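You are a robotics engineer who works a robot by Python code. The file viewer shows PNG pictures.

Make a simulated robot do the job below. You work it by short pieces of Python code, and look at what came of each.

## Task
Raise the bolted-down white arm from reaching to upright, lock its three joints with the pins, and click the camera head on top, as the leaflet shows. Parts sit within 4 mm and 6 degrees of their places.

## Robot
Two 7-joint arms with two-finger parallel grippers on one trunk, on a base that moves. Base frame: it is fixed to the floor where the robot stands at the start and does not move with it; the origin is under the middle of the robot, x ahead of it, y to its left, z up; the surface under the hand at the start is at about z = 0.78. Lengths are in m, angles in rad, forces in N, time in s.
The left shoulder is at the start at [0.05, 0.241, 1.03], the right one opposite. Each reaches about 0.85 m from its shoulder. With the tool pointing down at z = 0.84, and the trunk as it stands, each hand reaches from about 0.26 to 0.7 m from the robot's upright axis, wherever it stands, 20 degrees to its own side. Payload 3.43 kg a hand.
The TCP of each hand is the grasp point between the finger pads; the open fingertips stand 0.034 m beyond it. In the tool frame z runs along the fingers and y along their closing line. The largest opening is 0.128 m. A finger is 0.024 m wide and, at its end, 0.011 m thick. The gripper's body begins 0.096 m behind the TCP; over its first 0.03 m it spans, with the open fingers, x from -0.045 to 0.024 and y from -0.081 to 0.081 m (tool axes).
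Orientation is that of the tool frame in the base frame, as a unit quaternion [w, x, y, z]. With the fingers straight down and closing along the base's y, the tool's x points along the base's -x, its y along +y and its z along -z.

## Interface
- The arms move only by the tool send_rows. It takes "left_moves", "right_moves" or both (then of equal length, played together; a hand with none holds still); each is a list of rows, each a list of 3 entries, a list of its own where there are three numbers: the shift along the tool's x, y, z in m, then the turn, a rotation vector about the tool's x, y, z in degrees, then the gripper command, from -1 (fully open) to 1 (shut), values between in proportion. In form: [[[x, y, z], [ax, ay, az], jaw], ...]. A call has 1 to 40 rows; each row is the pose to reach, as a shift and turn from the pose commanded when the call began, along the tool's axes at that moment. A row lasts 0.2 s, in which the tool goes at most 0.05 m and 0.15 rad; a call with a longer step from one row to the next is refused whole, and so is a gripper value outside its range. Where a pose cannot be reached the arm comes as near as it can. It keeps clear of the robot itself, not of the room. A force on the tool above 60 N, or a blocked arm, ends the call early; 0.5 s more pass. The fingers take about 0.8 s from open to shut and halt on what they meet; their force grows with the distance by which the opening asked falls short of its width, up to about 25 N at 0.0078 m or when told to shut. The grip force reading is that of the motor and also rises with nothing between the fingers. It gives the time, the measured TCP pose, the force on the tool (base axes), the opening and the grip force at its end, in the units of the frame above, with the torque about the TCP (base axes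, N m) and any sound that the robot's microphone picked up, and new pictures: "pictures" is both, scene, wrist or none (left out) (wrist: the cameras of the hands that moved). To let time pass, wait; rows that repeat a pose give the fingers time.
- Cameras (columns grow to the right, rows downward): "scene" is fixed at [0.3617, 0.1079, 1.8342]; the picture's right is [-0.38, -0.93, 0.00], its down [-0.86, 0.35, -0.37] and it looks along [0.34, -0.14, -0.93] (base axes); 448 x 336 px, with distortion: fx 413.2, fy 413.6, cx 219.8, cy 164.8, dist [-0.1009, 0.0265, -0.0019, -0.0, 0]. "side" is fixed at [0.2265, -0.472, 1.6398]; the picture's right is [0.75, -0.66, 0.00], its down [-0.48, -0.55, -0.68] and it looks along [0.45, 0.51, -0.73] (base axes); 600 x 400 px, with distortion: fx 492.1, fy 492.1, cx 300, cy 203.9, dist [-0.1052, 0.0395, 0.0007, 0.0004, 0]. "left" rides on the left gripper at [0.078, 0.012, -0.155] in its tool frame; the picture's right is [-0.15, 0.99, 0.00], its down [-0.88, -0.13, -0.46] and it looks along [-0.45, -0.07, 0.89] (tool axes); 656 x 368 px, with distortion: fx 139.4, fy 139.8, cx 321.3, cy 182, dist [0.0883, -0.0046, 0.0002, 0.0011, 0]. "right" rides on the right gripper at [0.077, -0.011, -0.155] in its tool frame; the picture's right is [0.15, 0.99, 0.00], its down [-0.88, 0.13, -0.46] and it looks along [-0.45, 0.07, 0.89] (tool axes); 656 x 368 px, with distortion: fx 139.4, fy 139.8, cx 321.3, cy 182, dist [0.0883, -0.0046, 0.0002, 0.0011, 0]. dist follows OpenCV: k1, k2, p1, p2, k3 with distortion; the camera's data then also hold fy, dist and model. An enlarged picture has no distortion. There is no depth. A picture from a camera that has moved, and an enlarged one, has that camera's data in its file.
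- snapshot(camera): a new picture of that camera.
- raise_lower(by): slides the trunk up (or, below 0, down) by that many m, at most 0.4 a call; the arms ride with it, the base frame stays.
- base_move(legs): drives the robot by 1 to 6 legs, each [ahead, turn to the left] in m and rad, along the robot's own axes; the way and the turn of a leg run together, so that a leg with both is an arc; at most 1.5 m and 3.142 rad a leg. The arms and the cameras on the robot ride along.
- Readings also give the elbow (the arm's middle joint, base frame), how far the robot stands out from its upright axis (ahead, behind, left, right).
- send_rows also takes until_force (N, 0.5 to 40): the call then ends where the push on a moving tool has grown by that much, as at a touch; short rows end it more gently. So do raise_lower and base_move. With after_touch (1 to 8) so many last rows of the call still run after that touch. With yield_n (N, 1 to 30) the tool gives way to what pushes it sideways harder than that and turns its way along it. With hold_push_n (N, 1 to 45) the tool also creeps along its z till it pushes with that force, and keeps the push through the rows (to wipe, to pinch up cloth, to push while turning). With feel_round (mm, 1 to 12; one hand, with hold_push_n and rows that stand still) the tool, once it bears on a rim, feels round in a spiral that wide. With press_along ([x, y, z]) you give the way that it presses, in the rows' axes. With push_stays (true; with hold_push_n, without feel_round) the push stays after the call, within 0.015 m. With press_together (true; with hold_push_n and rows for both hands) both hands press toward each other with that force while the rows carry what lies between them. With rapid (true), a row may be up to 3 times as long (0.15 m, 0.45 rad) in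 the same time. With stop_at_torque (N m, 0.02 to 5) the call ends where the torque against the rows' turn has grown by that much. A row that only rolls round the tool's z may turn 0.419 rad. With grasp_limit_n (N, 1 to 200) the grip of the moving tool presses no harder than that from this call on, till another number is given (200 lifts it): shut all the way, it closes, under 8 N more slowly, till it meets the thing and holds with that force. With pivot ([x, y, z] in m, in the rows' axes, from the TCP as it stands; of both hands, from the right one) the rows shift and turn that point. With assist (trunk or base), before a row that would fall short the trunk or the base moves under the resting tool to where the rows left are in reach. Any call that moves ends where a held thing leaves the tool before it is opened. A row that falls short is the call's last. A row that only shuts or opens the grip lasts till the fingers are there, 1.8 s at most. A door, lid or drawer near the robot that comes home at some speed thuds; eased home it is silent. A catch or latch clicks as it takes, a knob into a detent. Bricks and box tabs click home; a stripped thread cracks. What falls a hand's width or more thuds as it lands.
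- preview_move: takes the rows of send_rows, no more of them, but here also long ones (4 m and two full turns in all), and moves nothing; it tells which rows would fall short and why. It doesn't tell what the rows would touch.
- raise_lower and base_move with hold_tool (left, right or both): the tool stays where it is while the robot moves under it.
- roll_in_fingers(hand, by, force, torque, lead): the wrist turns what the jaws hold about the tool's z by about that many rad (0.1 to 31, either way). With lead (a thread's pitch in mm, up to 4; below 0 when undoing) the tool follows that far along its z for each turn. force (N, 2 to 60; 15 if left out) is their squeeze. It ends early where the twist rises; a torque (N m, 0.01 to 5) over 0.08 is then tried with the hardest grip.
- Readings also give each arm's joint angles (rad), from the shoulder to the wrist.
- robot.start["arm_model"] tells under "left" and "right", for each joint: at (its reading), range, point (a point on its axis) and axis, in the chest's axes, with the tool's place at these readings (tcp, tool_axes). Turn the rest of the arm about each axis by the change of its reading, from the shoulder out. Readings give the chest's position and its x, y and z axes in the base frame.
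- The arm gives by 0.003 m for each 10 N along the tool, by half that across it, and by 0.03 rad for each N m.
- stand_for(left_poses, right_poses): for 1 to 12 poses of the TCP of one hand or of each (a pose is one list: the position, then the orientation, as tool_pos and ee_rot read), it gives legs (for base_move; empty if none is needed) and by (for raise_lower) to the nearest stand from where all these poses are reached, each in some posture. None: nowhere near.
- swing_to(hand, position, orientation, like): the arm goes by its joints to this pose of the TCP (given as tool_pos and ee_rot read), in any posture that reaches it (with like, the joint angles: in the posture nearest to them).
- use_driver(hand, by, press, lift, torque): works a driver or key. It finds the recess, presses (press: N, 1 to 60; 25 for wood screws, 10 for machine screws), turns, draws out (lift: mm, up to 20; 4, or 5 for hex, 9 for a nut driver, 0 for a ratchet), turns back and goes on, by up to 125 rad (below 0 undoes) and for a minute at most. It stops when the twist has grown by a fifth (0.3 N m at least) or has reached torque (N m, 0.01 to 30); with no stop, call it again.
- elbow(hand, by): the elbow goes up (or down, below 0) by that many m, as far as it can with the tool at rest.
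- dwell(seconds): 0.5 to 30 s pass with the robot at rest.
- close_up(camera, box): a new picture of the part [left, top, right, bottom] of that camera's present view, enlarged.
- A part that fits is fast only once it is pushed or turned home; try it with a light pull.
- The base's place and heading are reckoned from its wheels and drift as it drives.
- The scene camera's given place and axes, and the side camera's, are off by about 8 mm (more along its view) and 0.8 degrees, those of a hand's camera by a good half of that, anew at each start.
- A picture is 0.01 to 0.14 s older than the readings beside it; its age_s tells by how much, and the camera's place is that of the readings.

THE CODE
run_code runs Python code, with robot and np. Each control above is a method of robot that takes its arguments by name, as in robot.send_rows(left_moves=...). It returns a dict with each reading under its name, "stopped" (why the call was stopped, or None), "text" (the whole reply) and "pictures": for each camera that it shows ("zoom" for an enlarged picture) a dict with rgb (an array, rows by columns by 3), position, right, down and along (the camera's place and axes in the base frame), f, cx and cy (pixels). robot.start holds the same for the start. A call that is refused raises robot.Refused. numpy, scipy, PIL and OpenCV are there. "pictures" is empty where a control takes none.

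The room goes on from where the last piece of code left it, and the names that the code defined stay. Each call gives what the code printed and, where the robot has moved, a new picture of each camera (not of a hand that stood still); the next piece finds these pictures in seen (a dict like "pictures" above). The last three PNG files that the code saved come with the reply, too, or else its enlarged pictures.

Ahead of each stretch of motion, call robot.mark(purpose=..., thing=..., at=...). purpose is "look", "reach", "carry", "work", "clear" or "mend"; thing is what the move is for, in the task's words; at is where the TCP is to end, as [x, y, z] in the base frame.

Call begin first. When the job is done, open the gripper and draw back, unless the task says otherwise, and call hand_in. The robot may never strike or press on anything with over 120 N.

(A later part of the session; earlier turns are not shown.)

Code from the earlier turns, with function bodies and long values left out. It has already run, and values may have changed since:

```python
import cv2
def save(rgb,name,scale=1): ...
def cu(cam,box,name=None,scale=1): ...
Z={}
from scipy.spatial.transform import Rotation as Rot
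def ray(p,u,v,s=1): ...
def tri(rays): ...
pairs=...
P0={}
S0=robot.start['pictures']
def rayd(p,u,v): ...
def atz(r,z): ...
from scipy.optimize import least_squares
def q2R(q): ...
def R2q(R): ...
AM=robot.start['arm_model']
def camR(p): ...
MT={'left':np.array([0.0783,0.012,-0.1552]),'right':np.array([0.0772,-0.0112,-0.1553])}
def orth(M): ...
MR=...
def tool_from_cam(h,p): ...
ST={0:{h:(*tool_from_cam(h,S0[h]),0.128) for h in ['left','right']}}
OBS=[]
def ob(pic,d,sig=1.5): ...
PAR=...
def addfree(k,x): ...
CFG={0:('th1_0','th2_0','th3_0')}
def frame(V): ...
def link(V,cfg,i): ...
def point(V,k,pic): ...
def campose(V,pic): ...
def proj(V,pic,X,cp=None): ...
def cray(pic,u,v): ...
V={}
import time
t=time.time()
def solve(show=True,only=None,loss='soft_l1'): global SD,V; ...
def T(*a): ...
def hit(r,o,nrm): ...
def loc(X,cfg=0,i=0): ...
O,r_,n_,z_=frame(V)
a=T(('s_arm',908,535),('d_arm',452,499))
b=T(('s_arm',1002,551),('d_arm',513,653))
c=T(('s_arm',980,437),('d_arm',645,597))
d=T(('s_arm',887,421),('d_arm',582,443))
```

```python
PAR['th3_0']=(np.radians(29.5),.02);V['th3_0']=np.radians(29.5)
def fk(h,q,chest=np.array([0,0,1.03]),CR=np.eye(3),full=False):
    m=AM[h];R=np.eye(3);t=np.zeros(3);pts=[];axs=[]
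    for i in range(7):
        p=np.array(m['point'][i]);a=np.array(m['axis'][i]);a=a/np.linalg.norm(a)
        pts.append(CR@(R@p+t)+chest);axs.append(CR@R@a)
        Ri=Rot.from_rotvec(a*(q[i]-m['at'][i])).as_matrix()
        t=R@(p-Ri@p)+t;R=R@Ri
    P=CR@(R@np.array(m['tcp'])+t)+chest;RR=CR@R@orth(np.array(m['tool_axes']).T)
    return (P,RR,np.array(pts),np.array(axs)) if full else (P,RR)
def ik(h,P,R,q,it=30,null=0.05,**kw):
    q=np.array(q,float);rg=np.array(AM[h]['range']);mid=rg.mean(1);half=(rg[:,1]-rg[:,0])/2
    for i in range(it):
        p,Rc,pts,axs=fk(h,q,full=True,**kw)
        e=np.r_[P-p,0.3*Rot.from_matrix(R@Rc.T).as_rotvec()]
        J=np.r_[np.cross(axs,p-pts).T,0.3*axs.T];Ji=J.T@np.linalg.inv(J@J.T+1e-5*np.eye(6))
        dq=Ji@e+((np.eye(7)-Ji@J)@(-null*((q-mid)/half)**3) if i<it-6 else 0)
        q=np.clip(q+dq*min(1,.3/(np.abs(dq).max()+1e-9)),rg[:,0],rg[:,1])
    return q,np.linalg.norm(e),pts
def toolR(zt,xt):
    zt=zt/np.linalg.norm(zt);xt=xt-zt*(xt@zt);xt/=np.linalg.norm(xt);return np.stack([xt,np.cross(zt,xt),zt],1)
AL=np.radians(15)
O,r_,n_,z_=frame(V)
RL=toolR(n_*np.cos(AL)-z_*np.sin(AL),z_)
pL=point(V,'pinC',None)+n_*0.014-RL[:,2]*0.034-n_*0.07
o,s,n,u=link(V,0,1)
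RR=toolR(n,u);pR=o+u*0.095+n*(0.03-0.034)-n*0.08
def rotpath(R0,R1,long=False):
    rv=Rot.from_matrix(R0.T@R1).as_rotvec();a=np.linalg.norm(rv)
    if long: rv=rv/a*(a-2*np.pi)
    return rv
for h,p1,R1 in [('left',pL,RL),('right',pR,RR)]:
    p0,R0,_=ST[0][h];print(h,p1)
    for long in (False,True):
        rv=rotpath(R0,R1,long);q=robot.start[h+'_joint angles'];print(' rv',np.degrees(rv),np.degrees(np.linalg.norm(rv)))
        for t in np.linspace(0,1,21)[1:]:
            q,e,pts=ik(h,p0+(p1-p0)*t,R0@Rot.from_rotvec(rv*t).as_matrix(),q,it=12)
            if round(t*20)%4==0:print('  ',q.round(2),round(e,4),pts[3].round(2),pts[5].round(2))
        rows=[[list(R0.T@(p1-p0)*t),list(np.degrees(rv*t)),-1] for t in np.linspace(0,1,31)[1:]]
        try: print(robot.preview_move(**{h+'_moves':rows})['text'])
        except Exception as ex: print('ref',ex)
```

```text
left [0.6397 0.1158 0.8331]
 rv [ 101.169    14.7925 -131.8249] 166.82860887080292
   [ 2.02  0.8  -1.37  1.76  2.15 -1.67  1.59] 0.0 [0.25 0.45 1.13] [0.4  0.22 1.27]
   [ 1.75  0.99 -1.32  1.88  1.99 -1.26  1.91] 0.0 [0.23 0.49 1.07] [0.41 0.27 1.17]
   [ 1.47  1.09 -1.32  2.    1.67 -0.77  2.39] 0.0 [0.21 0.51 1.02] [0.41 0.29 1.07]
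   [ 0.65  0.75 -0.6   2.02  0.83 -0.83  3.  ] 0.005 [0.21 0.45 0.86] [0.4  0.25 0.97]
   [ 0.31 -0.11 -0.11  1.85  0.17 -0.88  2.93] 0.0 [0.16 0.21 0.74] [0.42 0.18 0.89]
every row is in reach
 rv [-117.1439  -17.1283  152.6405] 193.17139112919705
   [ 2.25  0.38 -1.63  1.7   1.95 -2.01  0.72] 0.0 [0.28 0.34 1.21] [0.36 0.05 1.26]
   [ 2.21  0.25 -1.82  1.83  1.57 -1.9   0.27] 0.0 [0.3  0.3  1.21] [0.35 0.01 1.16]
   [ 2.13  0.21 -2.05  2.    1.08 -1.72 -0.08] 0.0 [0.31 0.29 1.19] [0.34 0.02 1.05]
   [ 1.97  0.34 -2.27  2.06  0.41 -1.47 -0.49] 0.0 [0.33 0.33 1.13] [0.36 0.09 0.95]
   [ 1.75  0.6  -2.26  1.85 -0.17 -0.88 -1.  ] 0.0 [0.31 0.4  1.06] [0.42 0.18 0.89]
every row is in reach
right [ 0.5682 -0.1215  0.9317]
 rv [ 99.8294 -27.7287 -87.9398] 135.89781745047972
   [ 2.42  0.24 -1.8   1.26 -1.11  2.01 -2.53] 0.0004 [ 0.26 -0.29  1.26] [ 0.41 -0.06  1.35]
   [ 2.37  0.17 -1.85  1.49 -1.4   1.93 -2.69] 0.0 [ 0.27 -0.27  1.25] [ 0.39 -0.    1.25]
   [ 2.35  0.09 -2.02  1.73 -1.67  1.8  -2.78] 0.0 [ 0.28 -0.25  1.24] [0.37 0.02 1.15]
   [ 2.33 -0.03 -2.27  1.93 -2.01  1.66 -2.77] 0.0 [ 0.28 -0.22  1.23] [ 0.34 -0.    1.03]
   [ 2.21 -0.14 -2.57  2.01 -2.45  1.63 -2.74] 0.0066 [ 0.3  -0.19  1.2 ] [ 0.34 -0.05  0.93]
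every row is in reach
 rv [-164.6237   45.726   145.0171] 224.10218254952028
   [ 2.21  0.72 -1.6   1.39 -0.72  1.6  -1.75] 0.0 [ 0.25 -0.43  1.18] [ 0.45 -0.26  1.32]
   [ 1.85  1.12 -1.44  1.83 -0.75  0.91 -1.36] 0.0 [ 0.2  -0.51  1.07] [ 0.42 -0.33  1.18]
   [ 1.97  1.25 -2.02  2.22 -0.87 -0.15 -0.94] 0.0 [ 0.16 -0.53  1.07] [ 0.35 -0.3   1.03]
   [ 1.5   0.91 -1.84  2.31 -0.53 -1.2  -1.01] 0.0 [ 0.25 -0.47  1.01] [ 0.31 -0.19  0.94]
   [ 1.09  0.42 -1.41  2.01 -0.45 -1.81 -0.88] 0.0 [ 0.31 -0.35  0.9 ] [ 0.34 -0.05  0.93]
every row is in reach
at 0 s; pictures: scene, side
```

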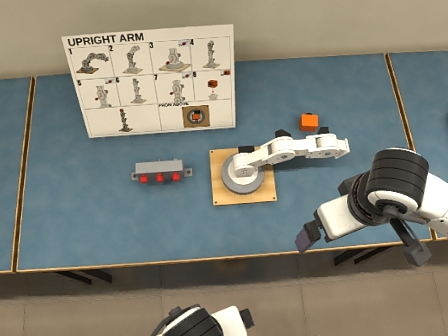

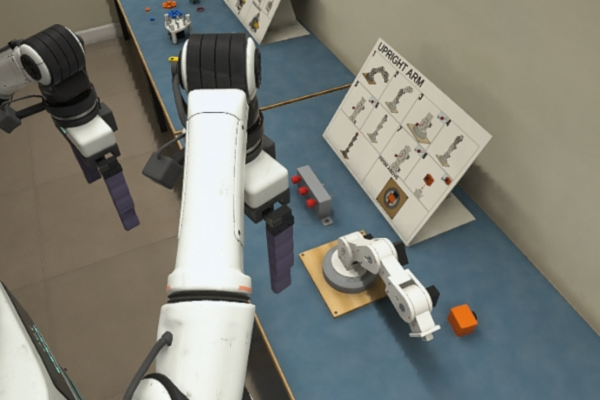

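```python
BE=np.radians(25)
def rgrip(cfg,i,back=0):
    o,s,n,u=link(V,cfg,i);R=toolR(n*np.cos(BE)-u*np.sin(BE),u)
    uu={1:V['L1']-.026,2:V['L2']-.026,3:.056}[i]   # where the finger's middle crosses the front face
    return o+u*uu+R[:,2]*(0.034-0.034-back),R
def lpin(face,back=0):
    O,r_,n_,z_=frame(V);R=toolR(n_*np.cos(AL)-z_*np.sin(AL),z_)
    return face-n_*0.013+R[:,2]*(0.007-0.034)-n_*back,R
t1,t2,t3=V['th1_0'],V['th2_0'],V['th3_0']
seqR=[rgrip((t1,t2,t3),1,.08),rgrip((t1,t2,t3),1),rgrip((0,t2,t3),1),rgrip((0,t2,t3),1,.06),rgrip((0,t2,t3),2,.06),rgrip((0,t2,t3),2),rgrip((0,0,t3),2),rgrip((0,0,t3),2,.06),rgrip((0,0,t3),3),rgrip((0,0,0),3),rgrip((0,0,0),3,.06)]
q=np.array([1.5,0.6,-1.6,2,-0.45,-1.6,-0.88])
for P,R in seqR:
    q,e,pts=ik('right',P,R,q,it=40,null=.02);print(P,q.round(2),round(e,4),pts[3].round(2),pts[5].round(2))
H=[O+z_*(h-V['rho']) for h in (0,V['L1'],V['L1']+V['L2'])]
F={k:point(V,'pin'+k,None)+n_*0.02 for k in 'ABC'}
seqL=[lpin(F['C'],.07),lpin(F['C']),lpin(H[0],.06),lpin(H[0]),lpin(F['B']),lpin(H[1],.06),lpin(H[1]),lpin(F['A']),lpin(H[2],.06),lpin(H[2])]
q=np.array([1.3,0.6,-1.7,1.85,-0.6,-0.88,-1.])
print()
for P,R in seqL:
    q,e,pts=ik('left',P,R,q,it=40,null=.02);print(P,q.round(2),round(e,4),pts[3].round(2),pts[5].round(2))
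```

```text
[ 0.5722 -0.148   0.9538] [ 1.36  0.79 -1.37  2.22  0.22 -1.41 -0.87] 0.0 [ 0.28 -0.45  0.99] [ 0.35 -0.16  1.02]
[ 0.6489 -0.1448  0.931 ] [ 1.31  0.69 -1.36  1.91  0.18 -1.2  -0.92] 0.0 [ 0.29 -0.42  0.97] [ 0.42 -0.15  1.  ]
[ 0.6688 -0.0782  0.9617] [ 1.65  0.25 -1.57  1.51  0.51 -1.57 -1.6 ] 0.0 [ 0.35 -0.3   1.05] [ 0.46 -0.02  1.06]
[ 0.6167 -0.0626  0.9871] [ 1.72  0.24 -1.56  1.68  0.58 -1.73 -1.53] 0.0 [ 0.35 -0.3   1.07] [ 0.41 -0.    1.09]
[ 0.5966 -0.1298  1.0647] [ 1.63  0.65 -1.27  2.03  0.55 -1.5  -1.11] 0.0 [ 0.31 -0.41  1.05] [ 0.37 -0.13  1.14]
[ 0.6536 -0.129   1.046 ] [ 1.58  0.6  -1.3   1.83  0.49 -1.34 -1.15] 0.0 [ 0.32 -0.4   1.04] [ 0.43 -0.13  1.12]
[ 0.6688 -0.0782  1.0666] [ 1.85  0.22 -1.52  1.41  0.7  -1.58 -1.73] 0.0 [ 0.34 -0.29  1.12] [ 0.46 -0.02  1.17]
[ 0.6167 -0.0626  1.0919] [ 1.94  0.22 -1.51  1.55  0.79 -1.71 -1.66] 0.0 [ 0.34 -0.29  1.14] [ 0.41 -0.    1.19]
[ 0.6609 -0.1046  1.1413] [ 1.87  0.41 -1.34  1.55  0.74 -1.45 -1.44] 0.0 [ 0.33 -0.35  1.12] [ 0.44 -0.09  1.23]
[ 0.6688 -0.0782  1.1486] [ 2.01  0.16 -1.5   1.25  0.83 -1.57 -1.86] 0.0 [ 0.33 -0.27  1.16] [ 0.46 -0.02  1.25]
[ 0.6167 -0.0626  1.1739] [ 2.1   0.17 -1.48  1.37  0.91 -1.69 -1.8 ] 0.0 [ 0.32 -0.27  1.19] [ 0.41 -0.    1.27]

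[0.6394 0.1158 0.8313] [ 1.39  0.74 -1.79  1.85 -0.13 -0.83 -1.42] 0.0 [0.29 0.44 0.98] [0.42 0.18 0.89]
[0.7065 0.0958 0.8313] [ 1.36  0.58 -1.71  1.54 -0.07 -0.68 -1.48] 0.0 [0.31 0.39 0.97] [0.49 0.16 0.89]
[ 0.5738 -0.0498  0.8568] [ 1.31  0.3  -1.67  1.86 -0.04 -1.28 -1.55] 0.0 [0.34 0.31 0.95] [0.36 0.02 0.92]
[ 0.6313 -0.067   0.8568] [ 1.31  0.22 -1.61  1.61 -0.01 -1.11 -1.6 ] 0.0 [0.35 0.29 0.95] [ 0.41 -0.    0.92]
[0.7184 0.1359 0.8314] [ 1.29  0.65 -1.59  1.51 -0.05 -0.57 -1.6 ] 0.0 [0.3  0.41 0.96] [0.5  0.2  0.89]
[ 0.5738 -0.0498  0.9768] [ 1.55  0.31 -1.53  1.93  0.28 -1.35 -1.67] 0.0 [0.35 0.32 1.03] [0.36 0.02 1.04]
[ 0.6313 -0.067   0.9768] [ 1.55  0.23 -1.53  1.68  0.29 -1.18 -1.73] 0.0 [0.36 0.29 1.03] [ 0.41 -0.    1.04]
[0.7307 0.1761 0.8309] [ 1.27  0.71 -1.56  1.45 -0.03 -0.46 -1.63] 0.0 [0.29 0.43 0.96] [0.51 0.24 0.89]
[ 0.5738 -0.0498  1.0816] [ 1.82  0.3  -1.47  1.86  0.58 -1.34 -1.74] 0.0 [0.34 0.31 1.11] [0.36 0.02 1.14]
[ 0.6313 -0.067   1.0816] [ 1.8   0.22 -1.49  1.61  0.57 -1.18 -1.82] 0.0 [0.35 0.29 1.1 ] [ 0.41 -0.    1.14]
at 0 s; pictures: none, as the robot has not moved
```

```python
JAW={'left':-1.0,'right':-1.0};LAST=dict(robot.start)
def jw(w): return float(np.clip(1-2*w/0.128,-1,1))
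def cur(h):
    return tool_from_cam(h,robot.snapshot(camera=h)['pictures'][h])
def prof(N,a=0.3):
    t=np.linspace(0,1,401);v=np.clip(np.minimum(t,1-t)/a,0,1);v=np.sin(v*np.pi/2)+1e-3;s=np.cumsum(v);s=(s-s[0])/(s[-1]-s[0])
    return np.interp(np.arange(1,N+1)/N,t,s)
def mkrows(start,poses,jaws):
    P0_,R0=start;rows=[];prev=np.zeros(3)
    if np.isscalar(jaws): jaws=[jaws]*len(poses)
    for (P,R),j in zip(poses,jaws):
        rv=Rot.from_matrix(R0.T@R).as_rotvec();a=np.linalg.norm(rv)
        if a>1e-6:
            alt=rv/a*(a-2*np.pi)
            if np.linalg.norm(alt-prev)<np.linalg.norm(rv-prev): rv=alt
        prev=rv;rows.append([[float(x) for x in R0.T@(P-P0_)],[float(x) for x in np.degrees(rv)],float(j)])
    return rows
def steps(start,poses):
    a=[start]+list(poses);return max(np.linalg.norm(a[i+1][0]-a[i][0]) for i in range(len(poses))),max(np.linalg.norm(Rot.from_matrix(a[i][1].T@a[i+1][1]).as_rotvec()) for i in range(len(poses)))
def interp(A,B,t):
    return A[0]+(B[0]-A[0])*t,A[1]@Rot.from_rotvec(rotpath(A[1],B[1])*t).as_matrix()
def jpath(h,start,goal,q0,qg,N,a=.25,**kw):
    q0=np.array(q0);q1,e,_=ik(h,*goal,qg,it=30,null=0.0,**kw);f0=fk(h,q0,**kw);f1=fk(h,q1,**kw);out=[];W=[]
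    for t in prof(N,a):
        P,R,pts,_=fk(h,q0+(q1-q0)*t,full=True,**kw)
        P=P+(start[0]-f0[0])*(1-t)+(goal[0]-f1[0])*t
        R=R@Rot.from_rotvec(rotpath(f0[1],start[1])*(1-t)+rotpath(f1[1],goal[1])*t).as_matrix()
        out.append((P,R));W.append(pts[5])
    return out,W
def send(show=True,**kw):
    global LAST
    r=robot.send_rows(**kw);LAST.update(r)
    for h in ('left','right'):
        if h+'_moves' in kw: JAW[h]=kw[h+'_moves'][-1][2]
    if show: print(r['text'])
    return r
N=36
sL,sR=cur('left'),cur('right')
pl,WL=jpath('left',sL,seqL[0],LAST['left_joint angles'],[1.6,0.72,-1.9,1.85,0.1,-0.83,-1.35],N,.18)
pr,WR=jpath('right',sR,seqR[0],LAST['right_joint angles'],[1.5,0.8,-1.5,2.22,0.3,-1.41,-0.87],N,.18)
print(steps(sL,pl),steps(sR,pr))
for i in range(0,N,3):print(pl[i][0].round(3),pl[i][1][:,2].round(2),WL[i].round(2),'|',pr[i][0].round(3),pr[i][1][:,2].round(2),WR[i].round(2),loc(pr[i][0]+pr[i][1][:,2]*.034).round(0))
rowsL=mkrows(sL,pl,[-1+(jw(.031)+1)*min(1,i/20) for i in range(N)]);rowsR=mkrows(sR,pr,[-1+(jw(.085)+1)*min(1,i/10) for i in range(N)])
print(robot.preview_move(left_moves=rowsL,right_moves=rowsR)['text'])
```

```text
(np.float64(0.02251739926993087), np.float64(0.1422111613552885)) (np.float64(0.02995649737774869), np.float64(0.14010408633171187))
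[0.346 0.145 1.097] [ 0.01 -0.   -1.  ] [0.34 0.14 1.33] | [ 0.421 -0.13   1.17 ] [ 0.    0.01 -1.  ] [ 0.42 -0.13  1.4 ] [ 120. -223.  268.]
[0.381 0.144 1.078] [ 0.08 -0.   -1.  ] [0.36 0.14 1.31] | [ 0.435 -0.09   1.148] [ 0.01  0.18 -0.98] [ 0.43 -0.13  1.38] [  73. -221.  246.]
[0.439 0.148 1.047] [ 0.22  0.01 -0.98] [0.39 0.15 1.28] | [ 0.449 -0.025  1.125] [ 0.    0.45 -0.89] [ 0.45 -0.13  1.33] [  -3. -231.  227.]
[0.495 0.158 1.017] [ 0.36  0.05 -0.93] [0.41 0.15 1.24] | [0.456 0.035 1.121] [-0.    0.7  -0.71] [ 0.46 -0.13  1.29] [ -70. -244.  229.]
[0.545 0.17  0.991] [ 0.5   0.09 -0.86] [0.43 0.15 1.19] | [0.465 0.077 1.133] [ 0.02  0.88 -0.47] [ 0.46 -0.13  1.24] [-119. -247.  249.]
[0.588 0.182 0.969] [ 0.62  0.13 -0.77] [0.44 0.15 1.15] | [0.483 0.096 1.15 ] [ 0.12  0.97 -0.22] [ 0.46 -0.13  1.2 ] [-147. -233.  274.]
[0.623 0.189 0.95 ] [ 0.73  0.14 -0.67] [0.45 0.16 1.11] | [0.512 0.092 1.16 ] [ 0.28  0.96 -0.01] [ 0.45 -0.13  1.16] [-153. -199.  292.]
[0.648 0.189 0.931] [ 0.82  0.12 -0.55] [0.45 0.16 1.06] | [0.547 0.068 1.154] [0.48 0.87 0.11] [ 0.43 -0.14  1.13] [-138. -151.  290.]
[0.663 0.18  0.911] [ 0.89  0.07 -0.45] [0.45 0.16 1.02] | [0.579 0.026 1.125] [0.69 0.71 0.13] [ 0.42 -0.14  1.09] [-104. -100.  262.]
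[0.666 0.164 0.888] [ 0.93 -0.03 -0.36] [0.45 0.17 0.97] | [ 0.598 -0.029  1.076] [0.87 0.5  0.05] [ 0.39 -0.15  1.06] [-52. -58. 210.]
[0.658 0.14  0.86 ] [ 0.95 -0.15 -0.29] [0.43 0.18 0.93] | [ 0.596 -0.09   1.013] [ 0.96  0.26 -0.11] [ 0.37 -0.15  1.04] [ 14. -38. 141.]
[0.643 0.12  0.837] [ 0.93 -0.25 -0.26] [0.42 0.18 0.9 ] | [ 0.578 -0.138  0.964] [ 0.96  0.08 -0.25] [ 0.35 -0.16  1.02] [ 71. -39.  87.]
left hand would fall short: row 17, 18 (row 17: the arm would meet the other arm; short by 0.006 m and 0.052 rad; another posture of the arm reaches the last pose; with assist the robot looks for a place from which the rows are in reach)
right hand would fall short: row 17, 18 (row 17: the arm would meet the other arm; short by 0.007 m and 0.087 rad; another posture of the arm reaches the last pose; with assist the robot looks for a place from which the rows are in reach)
at 0 s; pictures: scene, side
```

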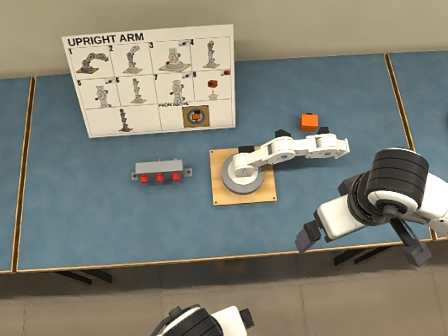

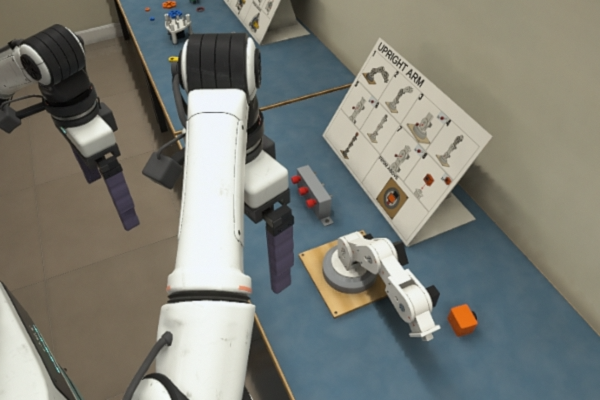

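```python
def jline(h,start,goal,q0,qg,N,a=.25,bulge=np.zeros(3),**kw):
    q0=np.array(q0);q1,e,_=ik(h,*goal,qg,it=30,null=0.0,**kw);f0=fk(h,q0,**kw);f1=fk(h,q1,**kw);out=[];W=[];Q=[]
    for t in prof(N,a):
        q=q0+(q1-q0)*t;Pt=start[0]+(goal[0]-start[0])*t+bulge*np.sin(np.pi*t)
        Pm=Pt-(start[0]-f0[0])*(1-t)-(goal[0]-f1[0])*t
        for _ in range(12):
            P,R,pts,axs=fk(h,q,full=True,**kw);J=np.cross(axs,P-pts).T[:,:4];q[:4]+=.6*np.linalg.pinv(J)@(Pm-P)
        R=R@Rot.from_rotvec(rotpath(f0[1],start[1])*(1-t)+rotpath(f1[1],goal[1])*t).as_matrix()
        out.append((Pt,R));W.append(pts[5]);Q.append(q)
    return out,W,Q
N=34
pl,WL=jpath('left',sL,seqL[0],LAST['left_joint angles'],[1.6,0.72,-1.9,1.85,0.1,-0.83,-1.35],N,.15)
pr,WR,Q=jline('right',sR,seqR[0],LAST['right_joint angles'],[1.5,0.8,-1.5,2.22,0.3,-1.41,-0.87],N,.15,bulge=np.array([0,.03,0]))
print(steps(sL,pl),steps(sR,pr))
for i in range(0,N,3):print(pr[i][0].round(3),pr[i][1][:,2].round(2),WR[i].round(2),Q[i].round(2),loc(pr[i][0]+pr[i][1][:,2]*.034).round(0))
rowsL=mkrows(sL,pl,[-1+(jw(.031)+1)*min(1,i/20) for i in range(N)]);rowsR=mkrows(sR,pr,[-1+(jw(.085)+1)*min(1,i/10) for i in range(N)])
print(robot.preview_move(left_moves=rowsL,right_moves=rowsR)['text'])
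print(robot.preview_move(right_moves=mkrows(sR,pr[1::2]+seqR[1:],0))['text'])
print(robot.preview_move(left_moves=mkrows(sL,pl[1::2]+seqL[1:4],0))['text'])
```

```text
(np.float64(0.02344084165307163), np.float64(0.14753423705382465)) (np.float64(0.009427307168279107), np.float64(0.1536120428460999))
[ 0.42  -0.133  1.171] [ 0.01  0.02 -1.  ] [ 0.42 -0.14  1.41] [ 2.49  0.34 -1.81  1.13 -0.79  1.99 -2.28] [ 123. -222.  269.]
[ 0.431 -0.127  1.156] [ 0.06  0.25 -0.97] [ 0.42 -0.19  1.38] [ 2.48  0.51 -1.82  1.28 -0.72  1.76 -2.18] [ 107. -215.  256.]
[ 0.446 -0.12   1.135] [ 0.09  0.57 -0.81] [ 0.42 -0.26  1.33] [ 2.41  0.74 -1.83  1.48 -0.62  1.43 -2.03] [  85. -204.  239.]
[ 0.461 -0.115  1.113] [ 0.14  0.81 -0.57] [ 0.43 -0.31  1.25] [ 2.29  0.95 -1.84  1.67 -0.52  1.09 -1.88] [  67. -192.  226.]
[ 0.476 -0.111  1.092] [ 0.25  0.91 -0.32] [ 0.42 -0.33  1.17] [ 2.13  1.1  -1.83  1.84 -0.41  0.75 -1.73] [  55. -176.  213.]
[ 0.491 -0.11   1.07 ] [ 0.4   0.91 -0.13] [ 0.4  -0.32  1.1 ] [ 1.97  1.2  -1.8   2.   -0.31  0.42 -1.59] [  48. -157.  198.]
[ 0.506 -0.112  1.048] [ 0.57  0.82 -0.03] [ 0.37 -0.31  1.06] [ 1.82  1.23 -1.77  2.13 -0.21  0.08 -1.44] [  47. -136.  179.]
[ 0.521 -0.117  1.027] [ 0.72  0.69 -0.02] [ 0.35 -0.28  1.03] [ 1.71  1.21 -1.72  2.23 -0.1  -0.26 -1.29] [  50. -113.  158.]
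[ 0.536 -0.124  1.005] [ 0.85  0.53 -0.06] [ 0.34 -0.25  1.02] [ 1.61  1.14 -1.66  2.3   0.   -0.59 -1.14] [ 57. -91. 135.]
[ 0.552 -0.134  0.983] [ 0.93  0.34 -0.14] [ 0.33 -0.21  1.02] [ 1.54  1.03 -1.6   2.31  0.11 -0.93 -1.  ] [ 66. -70. 111.]
[ 0.566 -0.143  0.963] [ 0.96  0.14 -0.23] [ 0.34 -0.18  1.02] [ 1.49  0.88 -1.52  2.26  0.2  -1.25 -0.86] [ 78. -50.  87.]
[ 0.572 -0.148  0.954] [ 0.96  0.04 -0.28] [ 0.35 -0.16  1.02] [ 1.47  0.8  -1.49  2.22  0.25 -1.39 -0.79] [ 84. -42.  76.]
every row is in reach
every row is in reach
every row is in reach
at 0 s; pictures: scene, side
```

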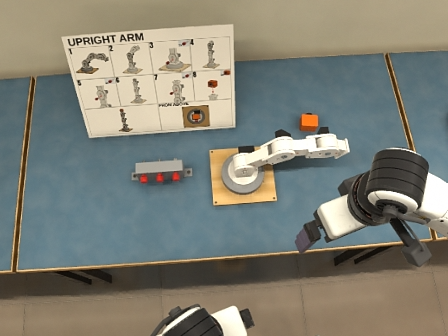

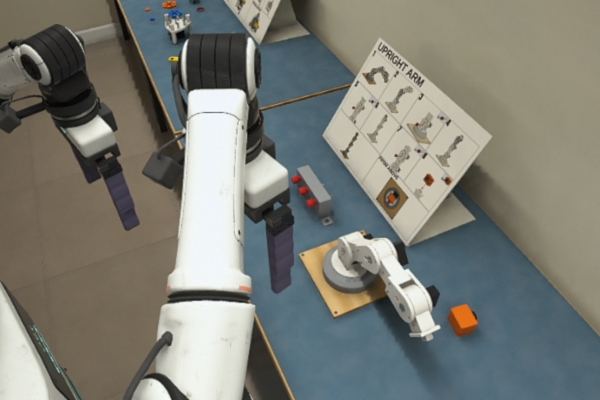

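```python
N=36
pl,WL=jpath('left',sL,seqL[0],LAST['left_joint angles'],[1.6,0.72,-1.9,1.85,0.1,-0.83,-1.35],N,.15)
pr,WR,Q=jline('right',sR,seqR[0],LAST['right_joint angles'],[1.5,0.8,-1.5,2.22,0.3,-1.41,-0.87],N,.15,bulge=np.array([-0.01,.03,0]))
print(steps(sL,pl),steps(sR,pr))
rowsL=mkrows(sL,pl,[-1+(jw(.031)+1)*min(1,i/20) for i in range(N)]);rowsR=mkrows(sR,pr,[-1+(jw(.085)+1)*min(1,i/10) for i in range(N)])
robot.mark(purpose='reach',thing='white arm (lowest link) and first pin',at=[float(x) for x in seqR[1][0]])
r=send(left_moves=rowsL,right_moves=rowsR)
for h,g in [('left',seqL[0]),('right',seqR[0])]:
    c=cur(h);print(h,(c[0]-g[0])*1000,np.degrees(rotpath(g[1],c[1])),(np.array(r[h+'_tool_pos'])-c[0])*1000,np.degrees(rotpath(c[1],q2R(r[h+'_ee_rot']))))
```

```text
(np.float64(0.02224332076509393), np.float64(0.1394950228770613)) (np.float64(0.00942847961707294), np.float64(0.14591998742477996))
t: 7.7
left_tool_pos: [0.6389, 0.1177, 0.8321]
left_ee_rot: [0.089, 0.786, -0.114, 0.601]
left_force: [0.4, 0.7, -0.7]
left_torque: [0.02, 0.03, -0.07]
left_width: 0.0311
left_finger_force: 0.0
left_joint angles: [1.674, 0.649, -2.155, 1.848, -0.162, -0.862, -1.101]
left_elbow: [0.3083, 0.416, 1.0445]
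right_tool_pos: [0.5729, -0.1474, 0.9526]
right_ee_rot: [-0.266, 0.732, -0.328, 0.535]
right_force: [0.8, 0.6, -0.5]
right_torque: [0.0, 0.02, -0.01]
right_width: 0.0852
right_finger_force: 0.0
right_joint angles: [1.424, 0.796, -1.447, 2.215, 0.239, -1.4, -0.822]
right_elbow: [0.2795, -0.449, 0.9988]
left joints allow a turn about the tool's z of: [2.269, -6.109]
right joints allow a turn about the tool's z of: [4.538, -2.967]
trunk travel left (down, up): [-0.201, 0.2]
robot x, y, heading: [0.0033, -0.0001, 0.001]
stands out: [0.681, 0.28, 0.487, 0.511]
chest position: [-0.0009, 0.0, 1.0294]
chest axes: [[1.0, 0.0, 0.0], [0.0, 1.0, -0.0001], [0.0, 0.0001, 1.0]]
left [ 0.3047  2.0297 -1.3592] [-0.1283 -0.241  -0.1754] [-0.836  -0.1615  2.1864] [0.0861 0.0705 0.0157]
right [ 0.9282 -1.5393 -0.0273] [-0.1215  0.0515  0.0408] [-0.2722  2.1329 -1.1353] [-0.0287 -0.0515  0.063 ]
at 8 s; pictures: scene, right, left, side
```

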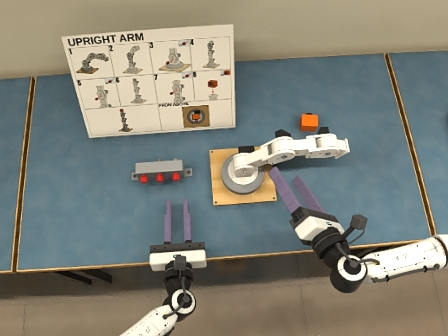

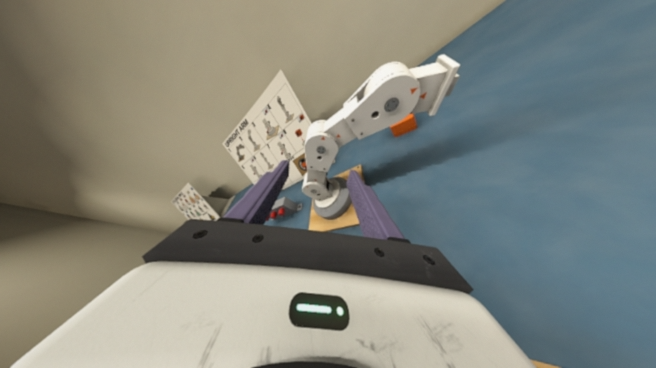

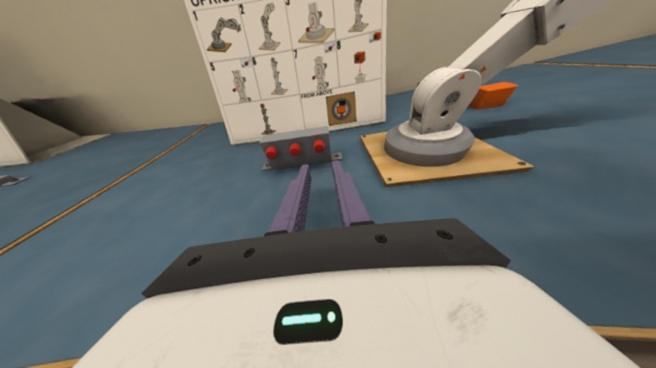

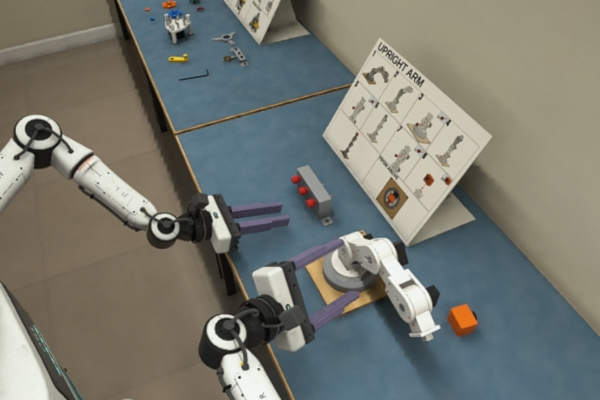

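```python
def fkread(h,r):
    return fk(h,r[h+'_joint angles'],chest=np.array(r['chest position']),CR=orth(np.array(r['chest axes']).T))
def meas(h,r=None,pic=None):
    r=r or LAST;c=cur(h) if pic is None else tool_from_cam(h,pic)
    Rm=Rot.from_matrix([c[1],q2R(r[h+'_ee_rot'])]).mean().as_matrix()
    return (c[0]+np.array(r[h+'_tool_pos']))/2,Rm
for h,g in [('left',seqL[0]),('right',seqR[0])]:
    print(h,[(cur(h)[0]-g[0]).round(4)*1000 for _ in range(3)],(fkread(h,LAST)[0]-g[0])*1000,(fk(h,LAST[h+'_joint angles'])[0]-g[0])*1000)
CMD={'left':seqL[0],'right':seqR[0]}
ST[0]={h:(*meas(h,robot.start,S0[h]),0.128) for h in ['left','right']}
STI=0;CFGI=0
def newstate():
    global STI
    STI=max(ST)+1;ST[STI]={h:(*meas(h),LAST[h+'_width']) for h in ['left','right']};return STI
def shot(key,cam,box,name=None,s=None):
    s=s or (2.5 if cam=='scene' else 2);p=cu(cam,box,name,s);p.update(cam=cam,st=STI,s=s,cfg=CFGI);Z[key]=p;return p
newstate()
shot('l1_rack','left',[250,122,362,185],'a.png');shot('l1_arm','left',[355,60,545,190],'b.png');shot('r1_arm','right',[265,120,375,235],'c.png')
```

```text
left [array([ 0.3,  2. , -1.4]), array([ 0.3,  2. , -1.4]), array([ 0.3,  2. , -1.4])] [-1.0048  0.3683  0.4338] [-0.1048  0.388   1.0454]
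right [array([ 0.9, -1.5, -0. ]), array([ 0.9, -1.5, -0. ]), array([ 0.9, -1.5, -0. ])] [-0.7005  0.8083 -1.8579] [ 0.1995  0.816  -1.2726]
at 8 s; pictures: a.png, b.png, c.png
```

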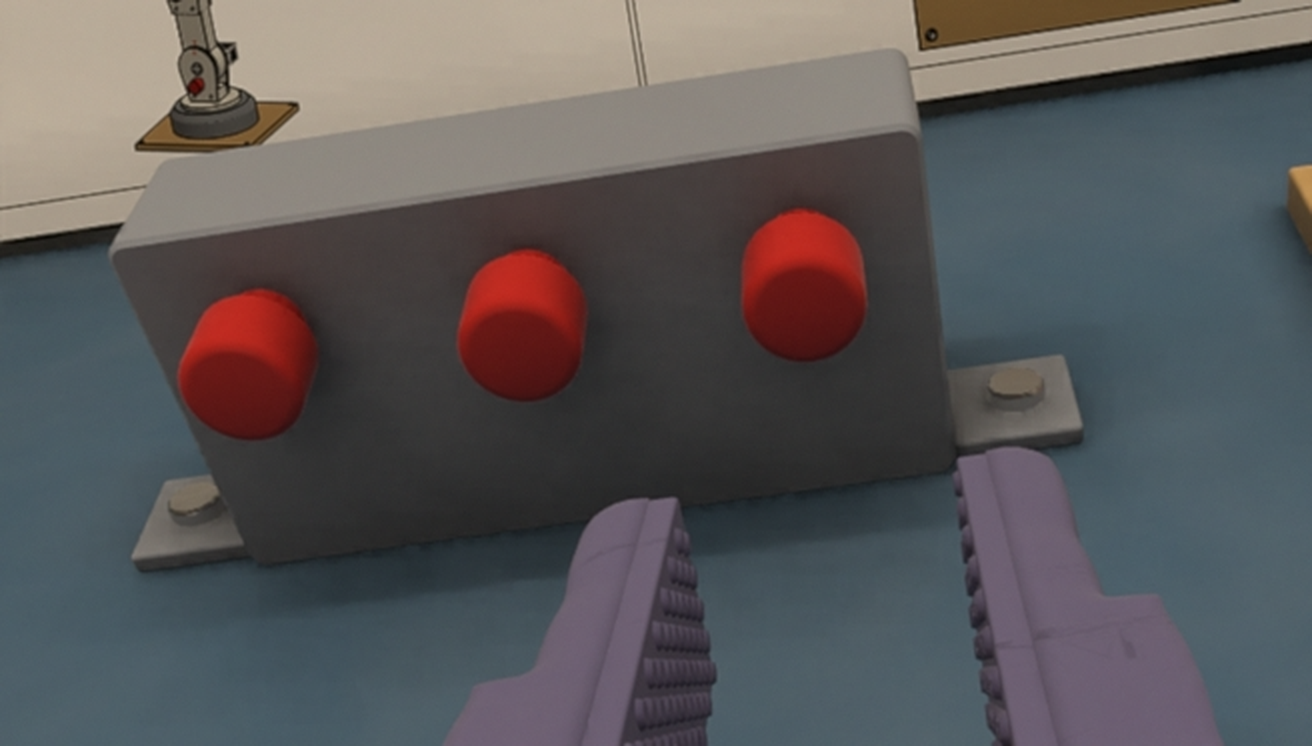

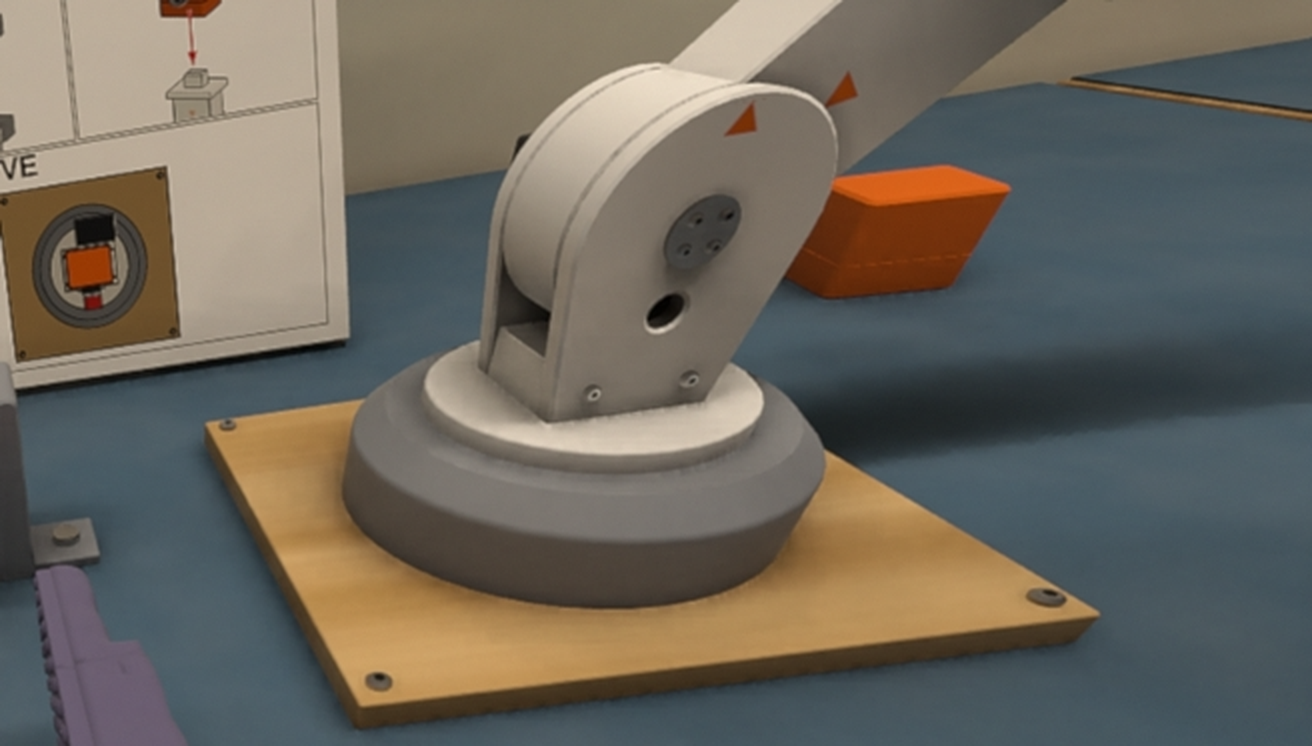

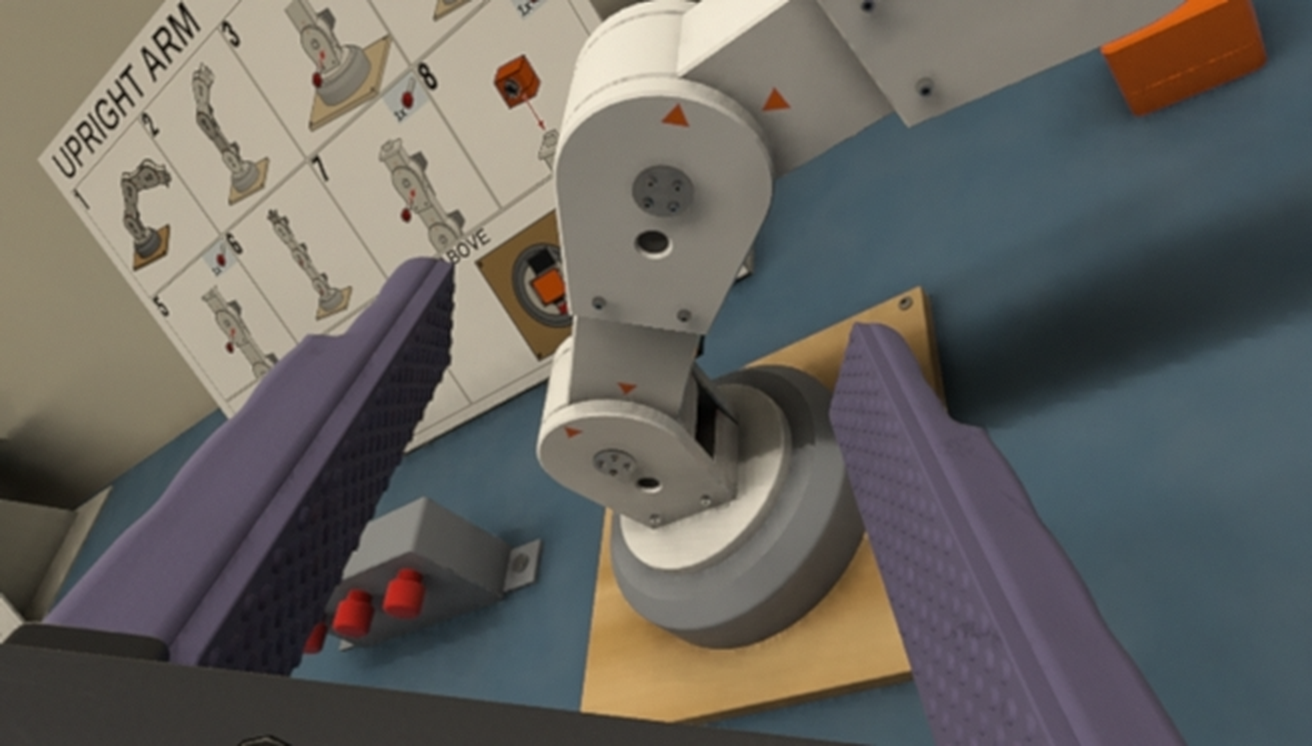

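```python
shot('r1_top','right',[345,50,475,140],'a.png');shot('d1_f','side',[205,185,345,262],'b.png');shot('s1_f','scene',[130,155,220,222],'c.png')
```

```text
at 8 s; pictures: a.png, b.png, c.png
```

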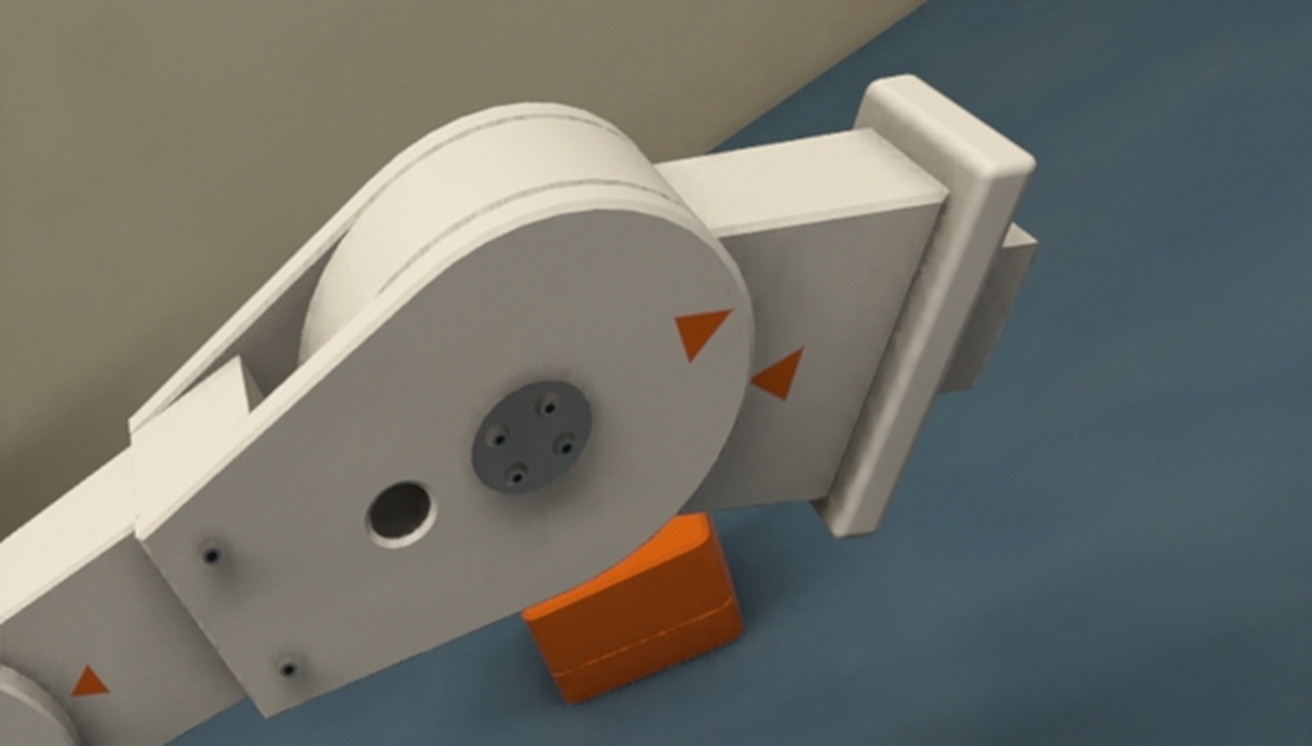

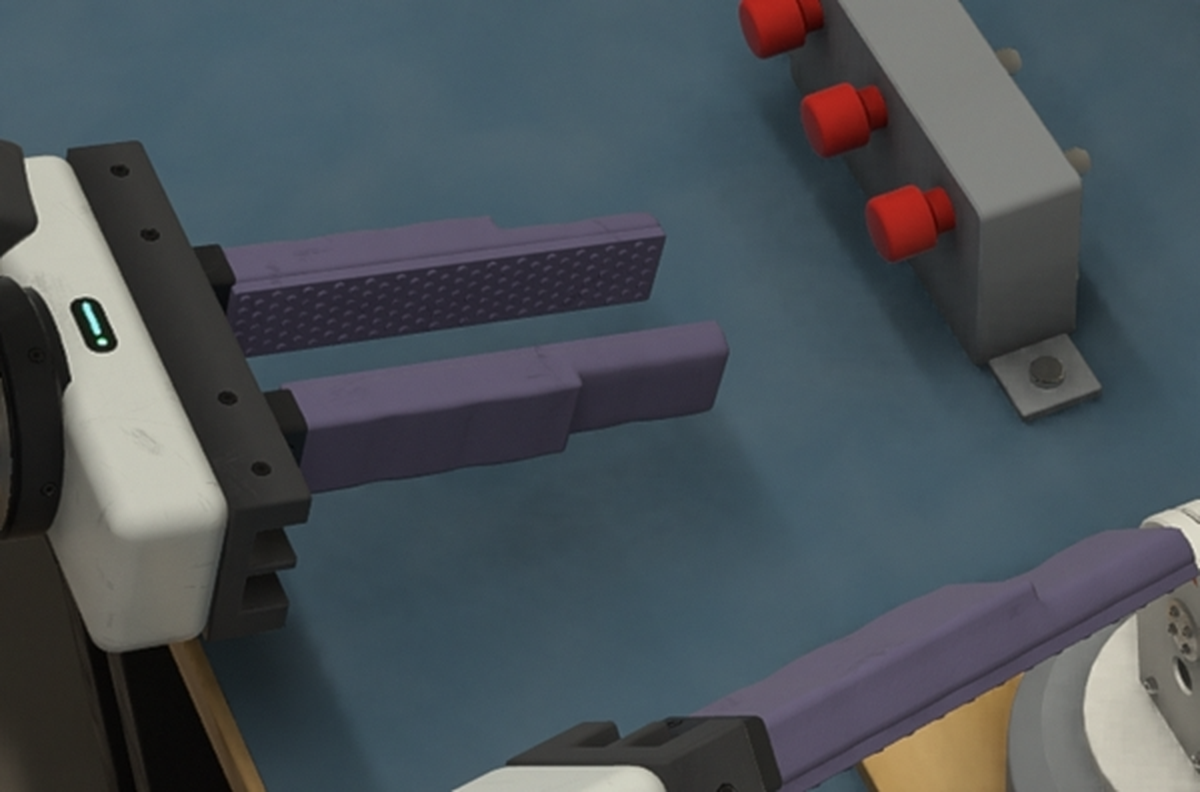

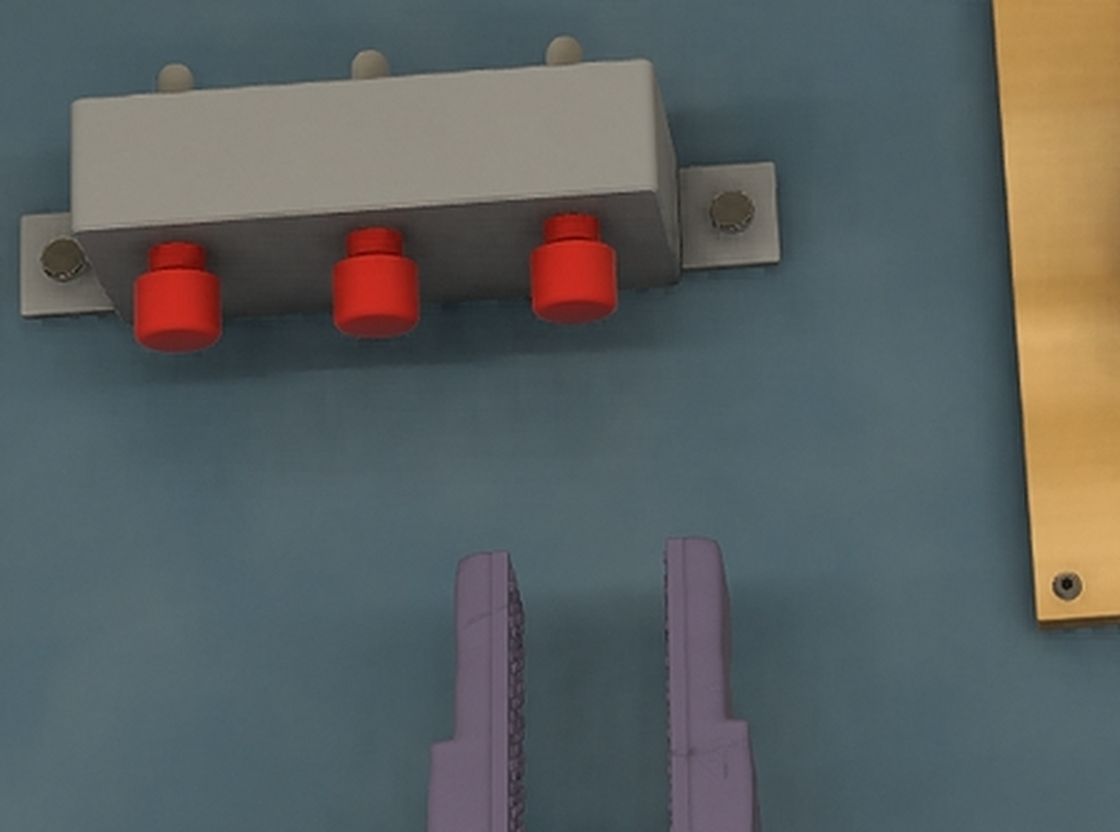

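```python
def meas(h,r=None,pic=None):
    r=r or LAST;c=cur(h) if pic is None else tool_from_cam(h,pic)
    Rm=Rot.from_matrix([c[1],q2R(r[h+'_ee_rot'])]).mean().as_matrix()
    return .25*c[0]+.75*np.array(r[h+'_tool_pos']),Rm
ST[0]={h:(*meas(h,robot.start,S0[h]),0.128) for h in ['left','right']}
ST[1]={h:(*meas(h),LAST[h+'_width']) for h in ['left','right']}
def addst(i,hs=('left','right')):
    for h in hs:
        for j in range(3): PAR[f'Z{i}{h}p{j}']=(0,.0006);PAR[f'Z{i}{h}_r{j}']=(0,.001)
def tpose(V,i,h):
    p,R,w=ST[i][h]
    if f'Z{i}{h}p0' in V:
        a,b,c=[V[f'Z{i}{h}_r{j}'] for j in range(3)]
        p=p+np.array([V[f'Z{i}{h}p{j}'] for j in range(3)]);R=R@np.array([[1,-c,b],[c,1,-a],[-b,a,1]])
    return p,R,w
_point=point
def point(V,k,pic):
    if isinstance(k,tuple):
        p,R,w=tpose(V,pic['st'],k[1])
        if k[0]=='tip': l=[k[2]*V['tw'],k[3]*(w/2+V['ty']),V['tz']]
        elif k[0]=='fs': l=[V['fx']+k[2]*V['fa'],k[3]*(w/2+V['fb']),V['fc']]
        else: l=[V[f'{k[0]}_{i}'] for i in range(3)]
        return p+R@np.array(l)
    return _point(V,k,pic)
def campose(V,pic):
    c=pic['cam']
    if c in('left','right'):
        p,Rt,w=tpose(V,pic['st'],c);o=p+Rt@MT[c];R=Rt@MR[c]
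    else:
        if 'R' not in pic: pic['R']=camR(pic)
        R=pic['R'];o=np.array(pic['position'])
    return o+R@np.array([V[f'{c}_p{i}'] for i in range(3)]),R@cv2.Rodrigues(np.array([V[f'{c}_r{i}'] for i in range(3)]))[0]
addst(0);addst(1)
ob('l1_rack',{'pinC':(804,309),'pinB':(521,350),'pinA':(242,389),'rack_bolt':(1015,383),('tip','left',1,-1):(677,498),('tip','left',1,1):(957,458)},3)
ob('l1_rack',{'rack_tfr':(920,130),'rack_tbr':(904,47),'rack_tfl':(108,253),'rack_tbl':(162,161)},6)
ob('l1_arm',{'scr_fl':(378,680),'scr_fr':(1046,596,3),'scr_bl':(227,424),'hub1':(703,232),'hole1':(666,312),'tri1':(744,123),'tri1b':(844,92),'cs1l':(592,393),'cs1r':(689,379),'rack_bolt':(65,531),'head_c':(1013,188,4),'head_d':(868,204,4),'head_b':(945,164,4)},2)
ob('r1_arm',{'hub2':(663,191),'hole2':(653,244),'tri2':(677,118),'tri2b':(776,102),'cs2l':(599,303),'cs2r':(684,315),'tri1b':(627,387),'tri1':(572,432),'hub1':(615,464),'hole1':(649,485),'cs1l':(655,520),'cs1r':(706,501),'scr_br':(906,303),'cs3r':(925,87),'rack_bolt':(520,563),('tip','right',1,-1):(454,263,3),('tip','right',1,1):(853,323,3),('tip','right',-1,1):(830,412,4)},1.5)
ob('r1_top',{'hub3':(532,437),'hole3':(401,514),'tri3':(699,330),'tri3b':(779,376),'cs3l':(212,553),'cs3r':(289,667),'tri2b':(90,684)},2)
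ob('d1_f',{('tip','left',1,-1):(665,235),('tip','left',-1,-1):(649,299),'rack_bolt':(1046,370)},2.5)
ob('s1_f',{('tip','left',1,-1):(509,551),('tip','left',1,1):(667,539),'scr_fl':(1067,585),'rack_bolt':(731,209)},2)
solve()
```

```text
rms 0.37038191697360406
ox 670.9±0.5; oy -77.4±0.4; oz 867.4±0.6; psi -16.66±0.09°; L1 120.3±0.3; L2 105.2±0.2; rho 18.1±0.2; t 20.9±0.1; t2 33.2±0.2; e 6.8±0.2; hp 0.9±0.1; cs 12.0±0.1; sp 1.0±0.1; q1 36.0±0.3; q2 42.1±0.2; A 78.2±0.2; B 73.1±0.2; B0 20.1±0.3; H 78.1±0.4; th1_0 47.90±0.10°; th2_0 42.16±0.16°; th3_0 29.98±0.48°; fa 6.5±0.1; fb 18.9±0.8; fc -90.4±1.0; fx 0.1±0.5; tw 11.5±0.2; tz 33.9±0.4; ty 0.8±0.2; scene_p0 3.9±1.6; scene_r0 -0.04±0.08°; scene_p1 6.8±1.4; scene_r1 -0.64±0.08°; scene_p2 -16.4±1.7; scene_r2 -0.99±0.09°; side_p0 -4.5±1.1; side_r0 0.03±0.06°; side_p1 -2.0±1.0; side_r1 -0.33±0.07°; side_p2 -3.8±1.4; side_r2 0.26±0.08°; left_p0 -0.3±0.4; left_r0 -0.54±0.10°; left_p1 -0.9±0.5; left_r1 0.13±0.10°; left_p2 7.1±0.7; left_r2 -0.11±0.10°; right_p0 3.6±0.4; right_r0 -0.17±0.07°; right_p1 -4.2±0.4; right_r1 -0.06±0.08°; right_p2 1.5±0.7; right_r2 -0.52±0.10°; pinA_0 751.3±0.8; pinA_1 172.3±0.6; pinA_2 824.4±0.8; pinB_0 739.0±0.8; pinB_1 132.1±0.6; pinB_2 824.5±0.8; pinC_0 727.1±0.7; pinC_1 91.9±0.5; pinC_2 824.4±0.8; rack_tfr_0 740.6±0.9; rack_tfr_1 67.7±0.6; rack_tfr_2 839.8±1.0; rack_tbr_0 768.3±0.9; rack_tbr_1 59.3±0.6; rack_tbr_2 841.3±1.0; rack_tfl_0 776.1±1.0; rack_tfl_1 185.4±0.8; rack_tfl_2 839.4±1.1; rack_tbl_0 804.2±1.1; rack_tbl_1 176.6±0.8; rack_tbl_2 840.1±1.1; rack_bolt_0 751.3±0.7; rack_bolt_1 51.3±0.5; rack_bolt_2 785.4±0.7; head_a_0 789.3±1.5; head_a_1 -303.5±0.9; head_a_2 815.4±2.1; head_b_0 771.0±1.1; head_b_1 -344.6±0.9; head_b_2 815.5±1.2; head_c_0 739.3±1.1; head_c_1 -330.4±0.9; head_c_2 814.7±1.2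; head_d_0 758.8±1.1; head_d_1 -288.8±0.9; head_d_2 814.3±1.2; Z0leftp0 -0.4±0.5; Z0left_r0 0.01±0.05°; Z0leftp1 0.3±0.5; Z0left_r1 -0.01±0.05°; Z0leftp2 0.5±0.5; Z0left_r2 -0.00±0.05°; Z0rightp0 0.6±0.4; Z0right_r0 -0.02±0.05°; Z0rightp1 0.2±0.4; Z0right_r1 0.00±0.05°; Z0rightp2 -0.2±0.5; Z0right_r2 -0.01±0.05°; Z1leftp0 0.3±0.5; Z1left_r0 -0.01±0.06°; Z1leftp1 -1.0±0.5; Z1left_r1 -0.00±0.06°; Z1leftp2 -0.0±0.5; Z1left_r2 -0.01±0.05°; Z1rightp0 -0.4±0.5; Z1right_r0 0.01±0.06°; Z1rightp1 0.4±0.4; Z1right_r1 -0.01±0.05°; Z1rightp2 -0.3±0.4; Z1right_r2 0.01±0.05°
at 8 s; pictures: none, as the robot has not moved
```

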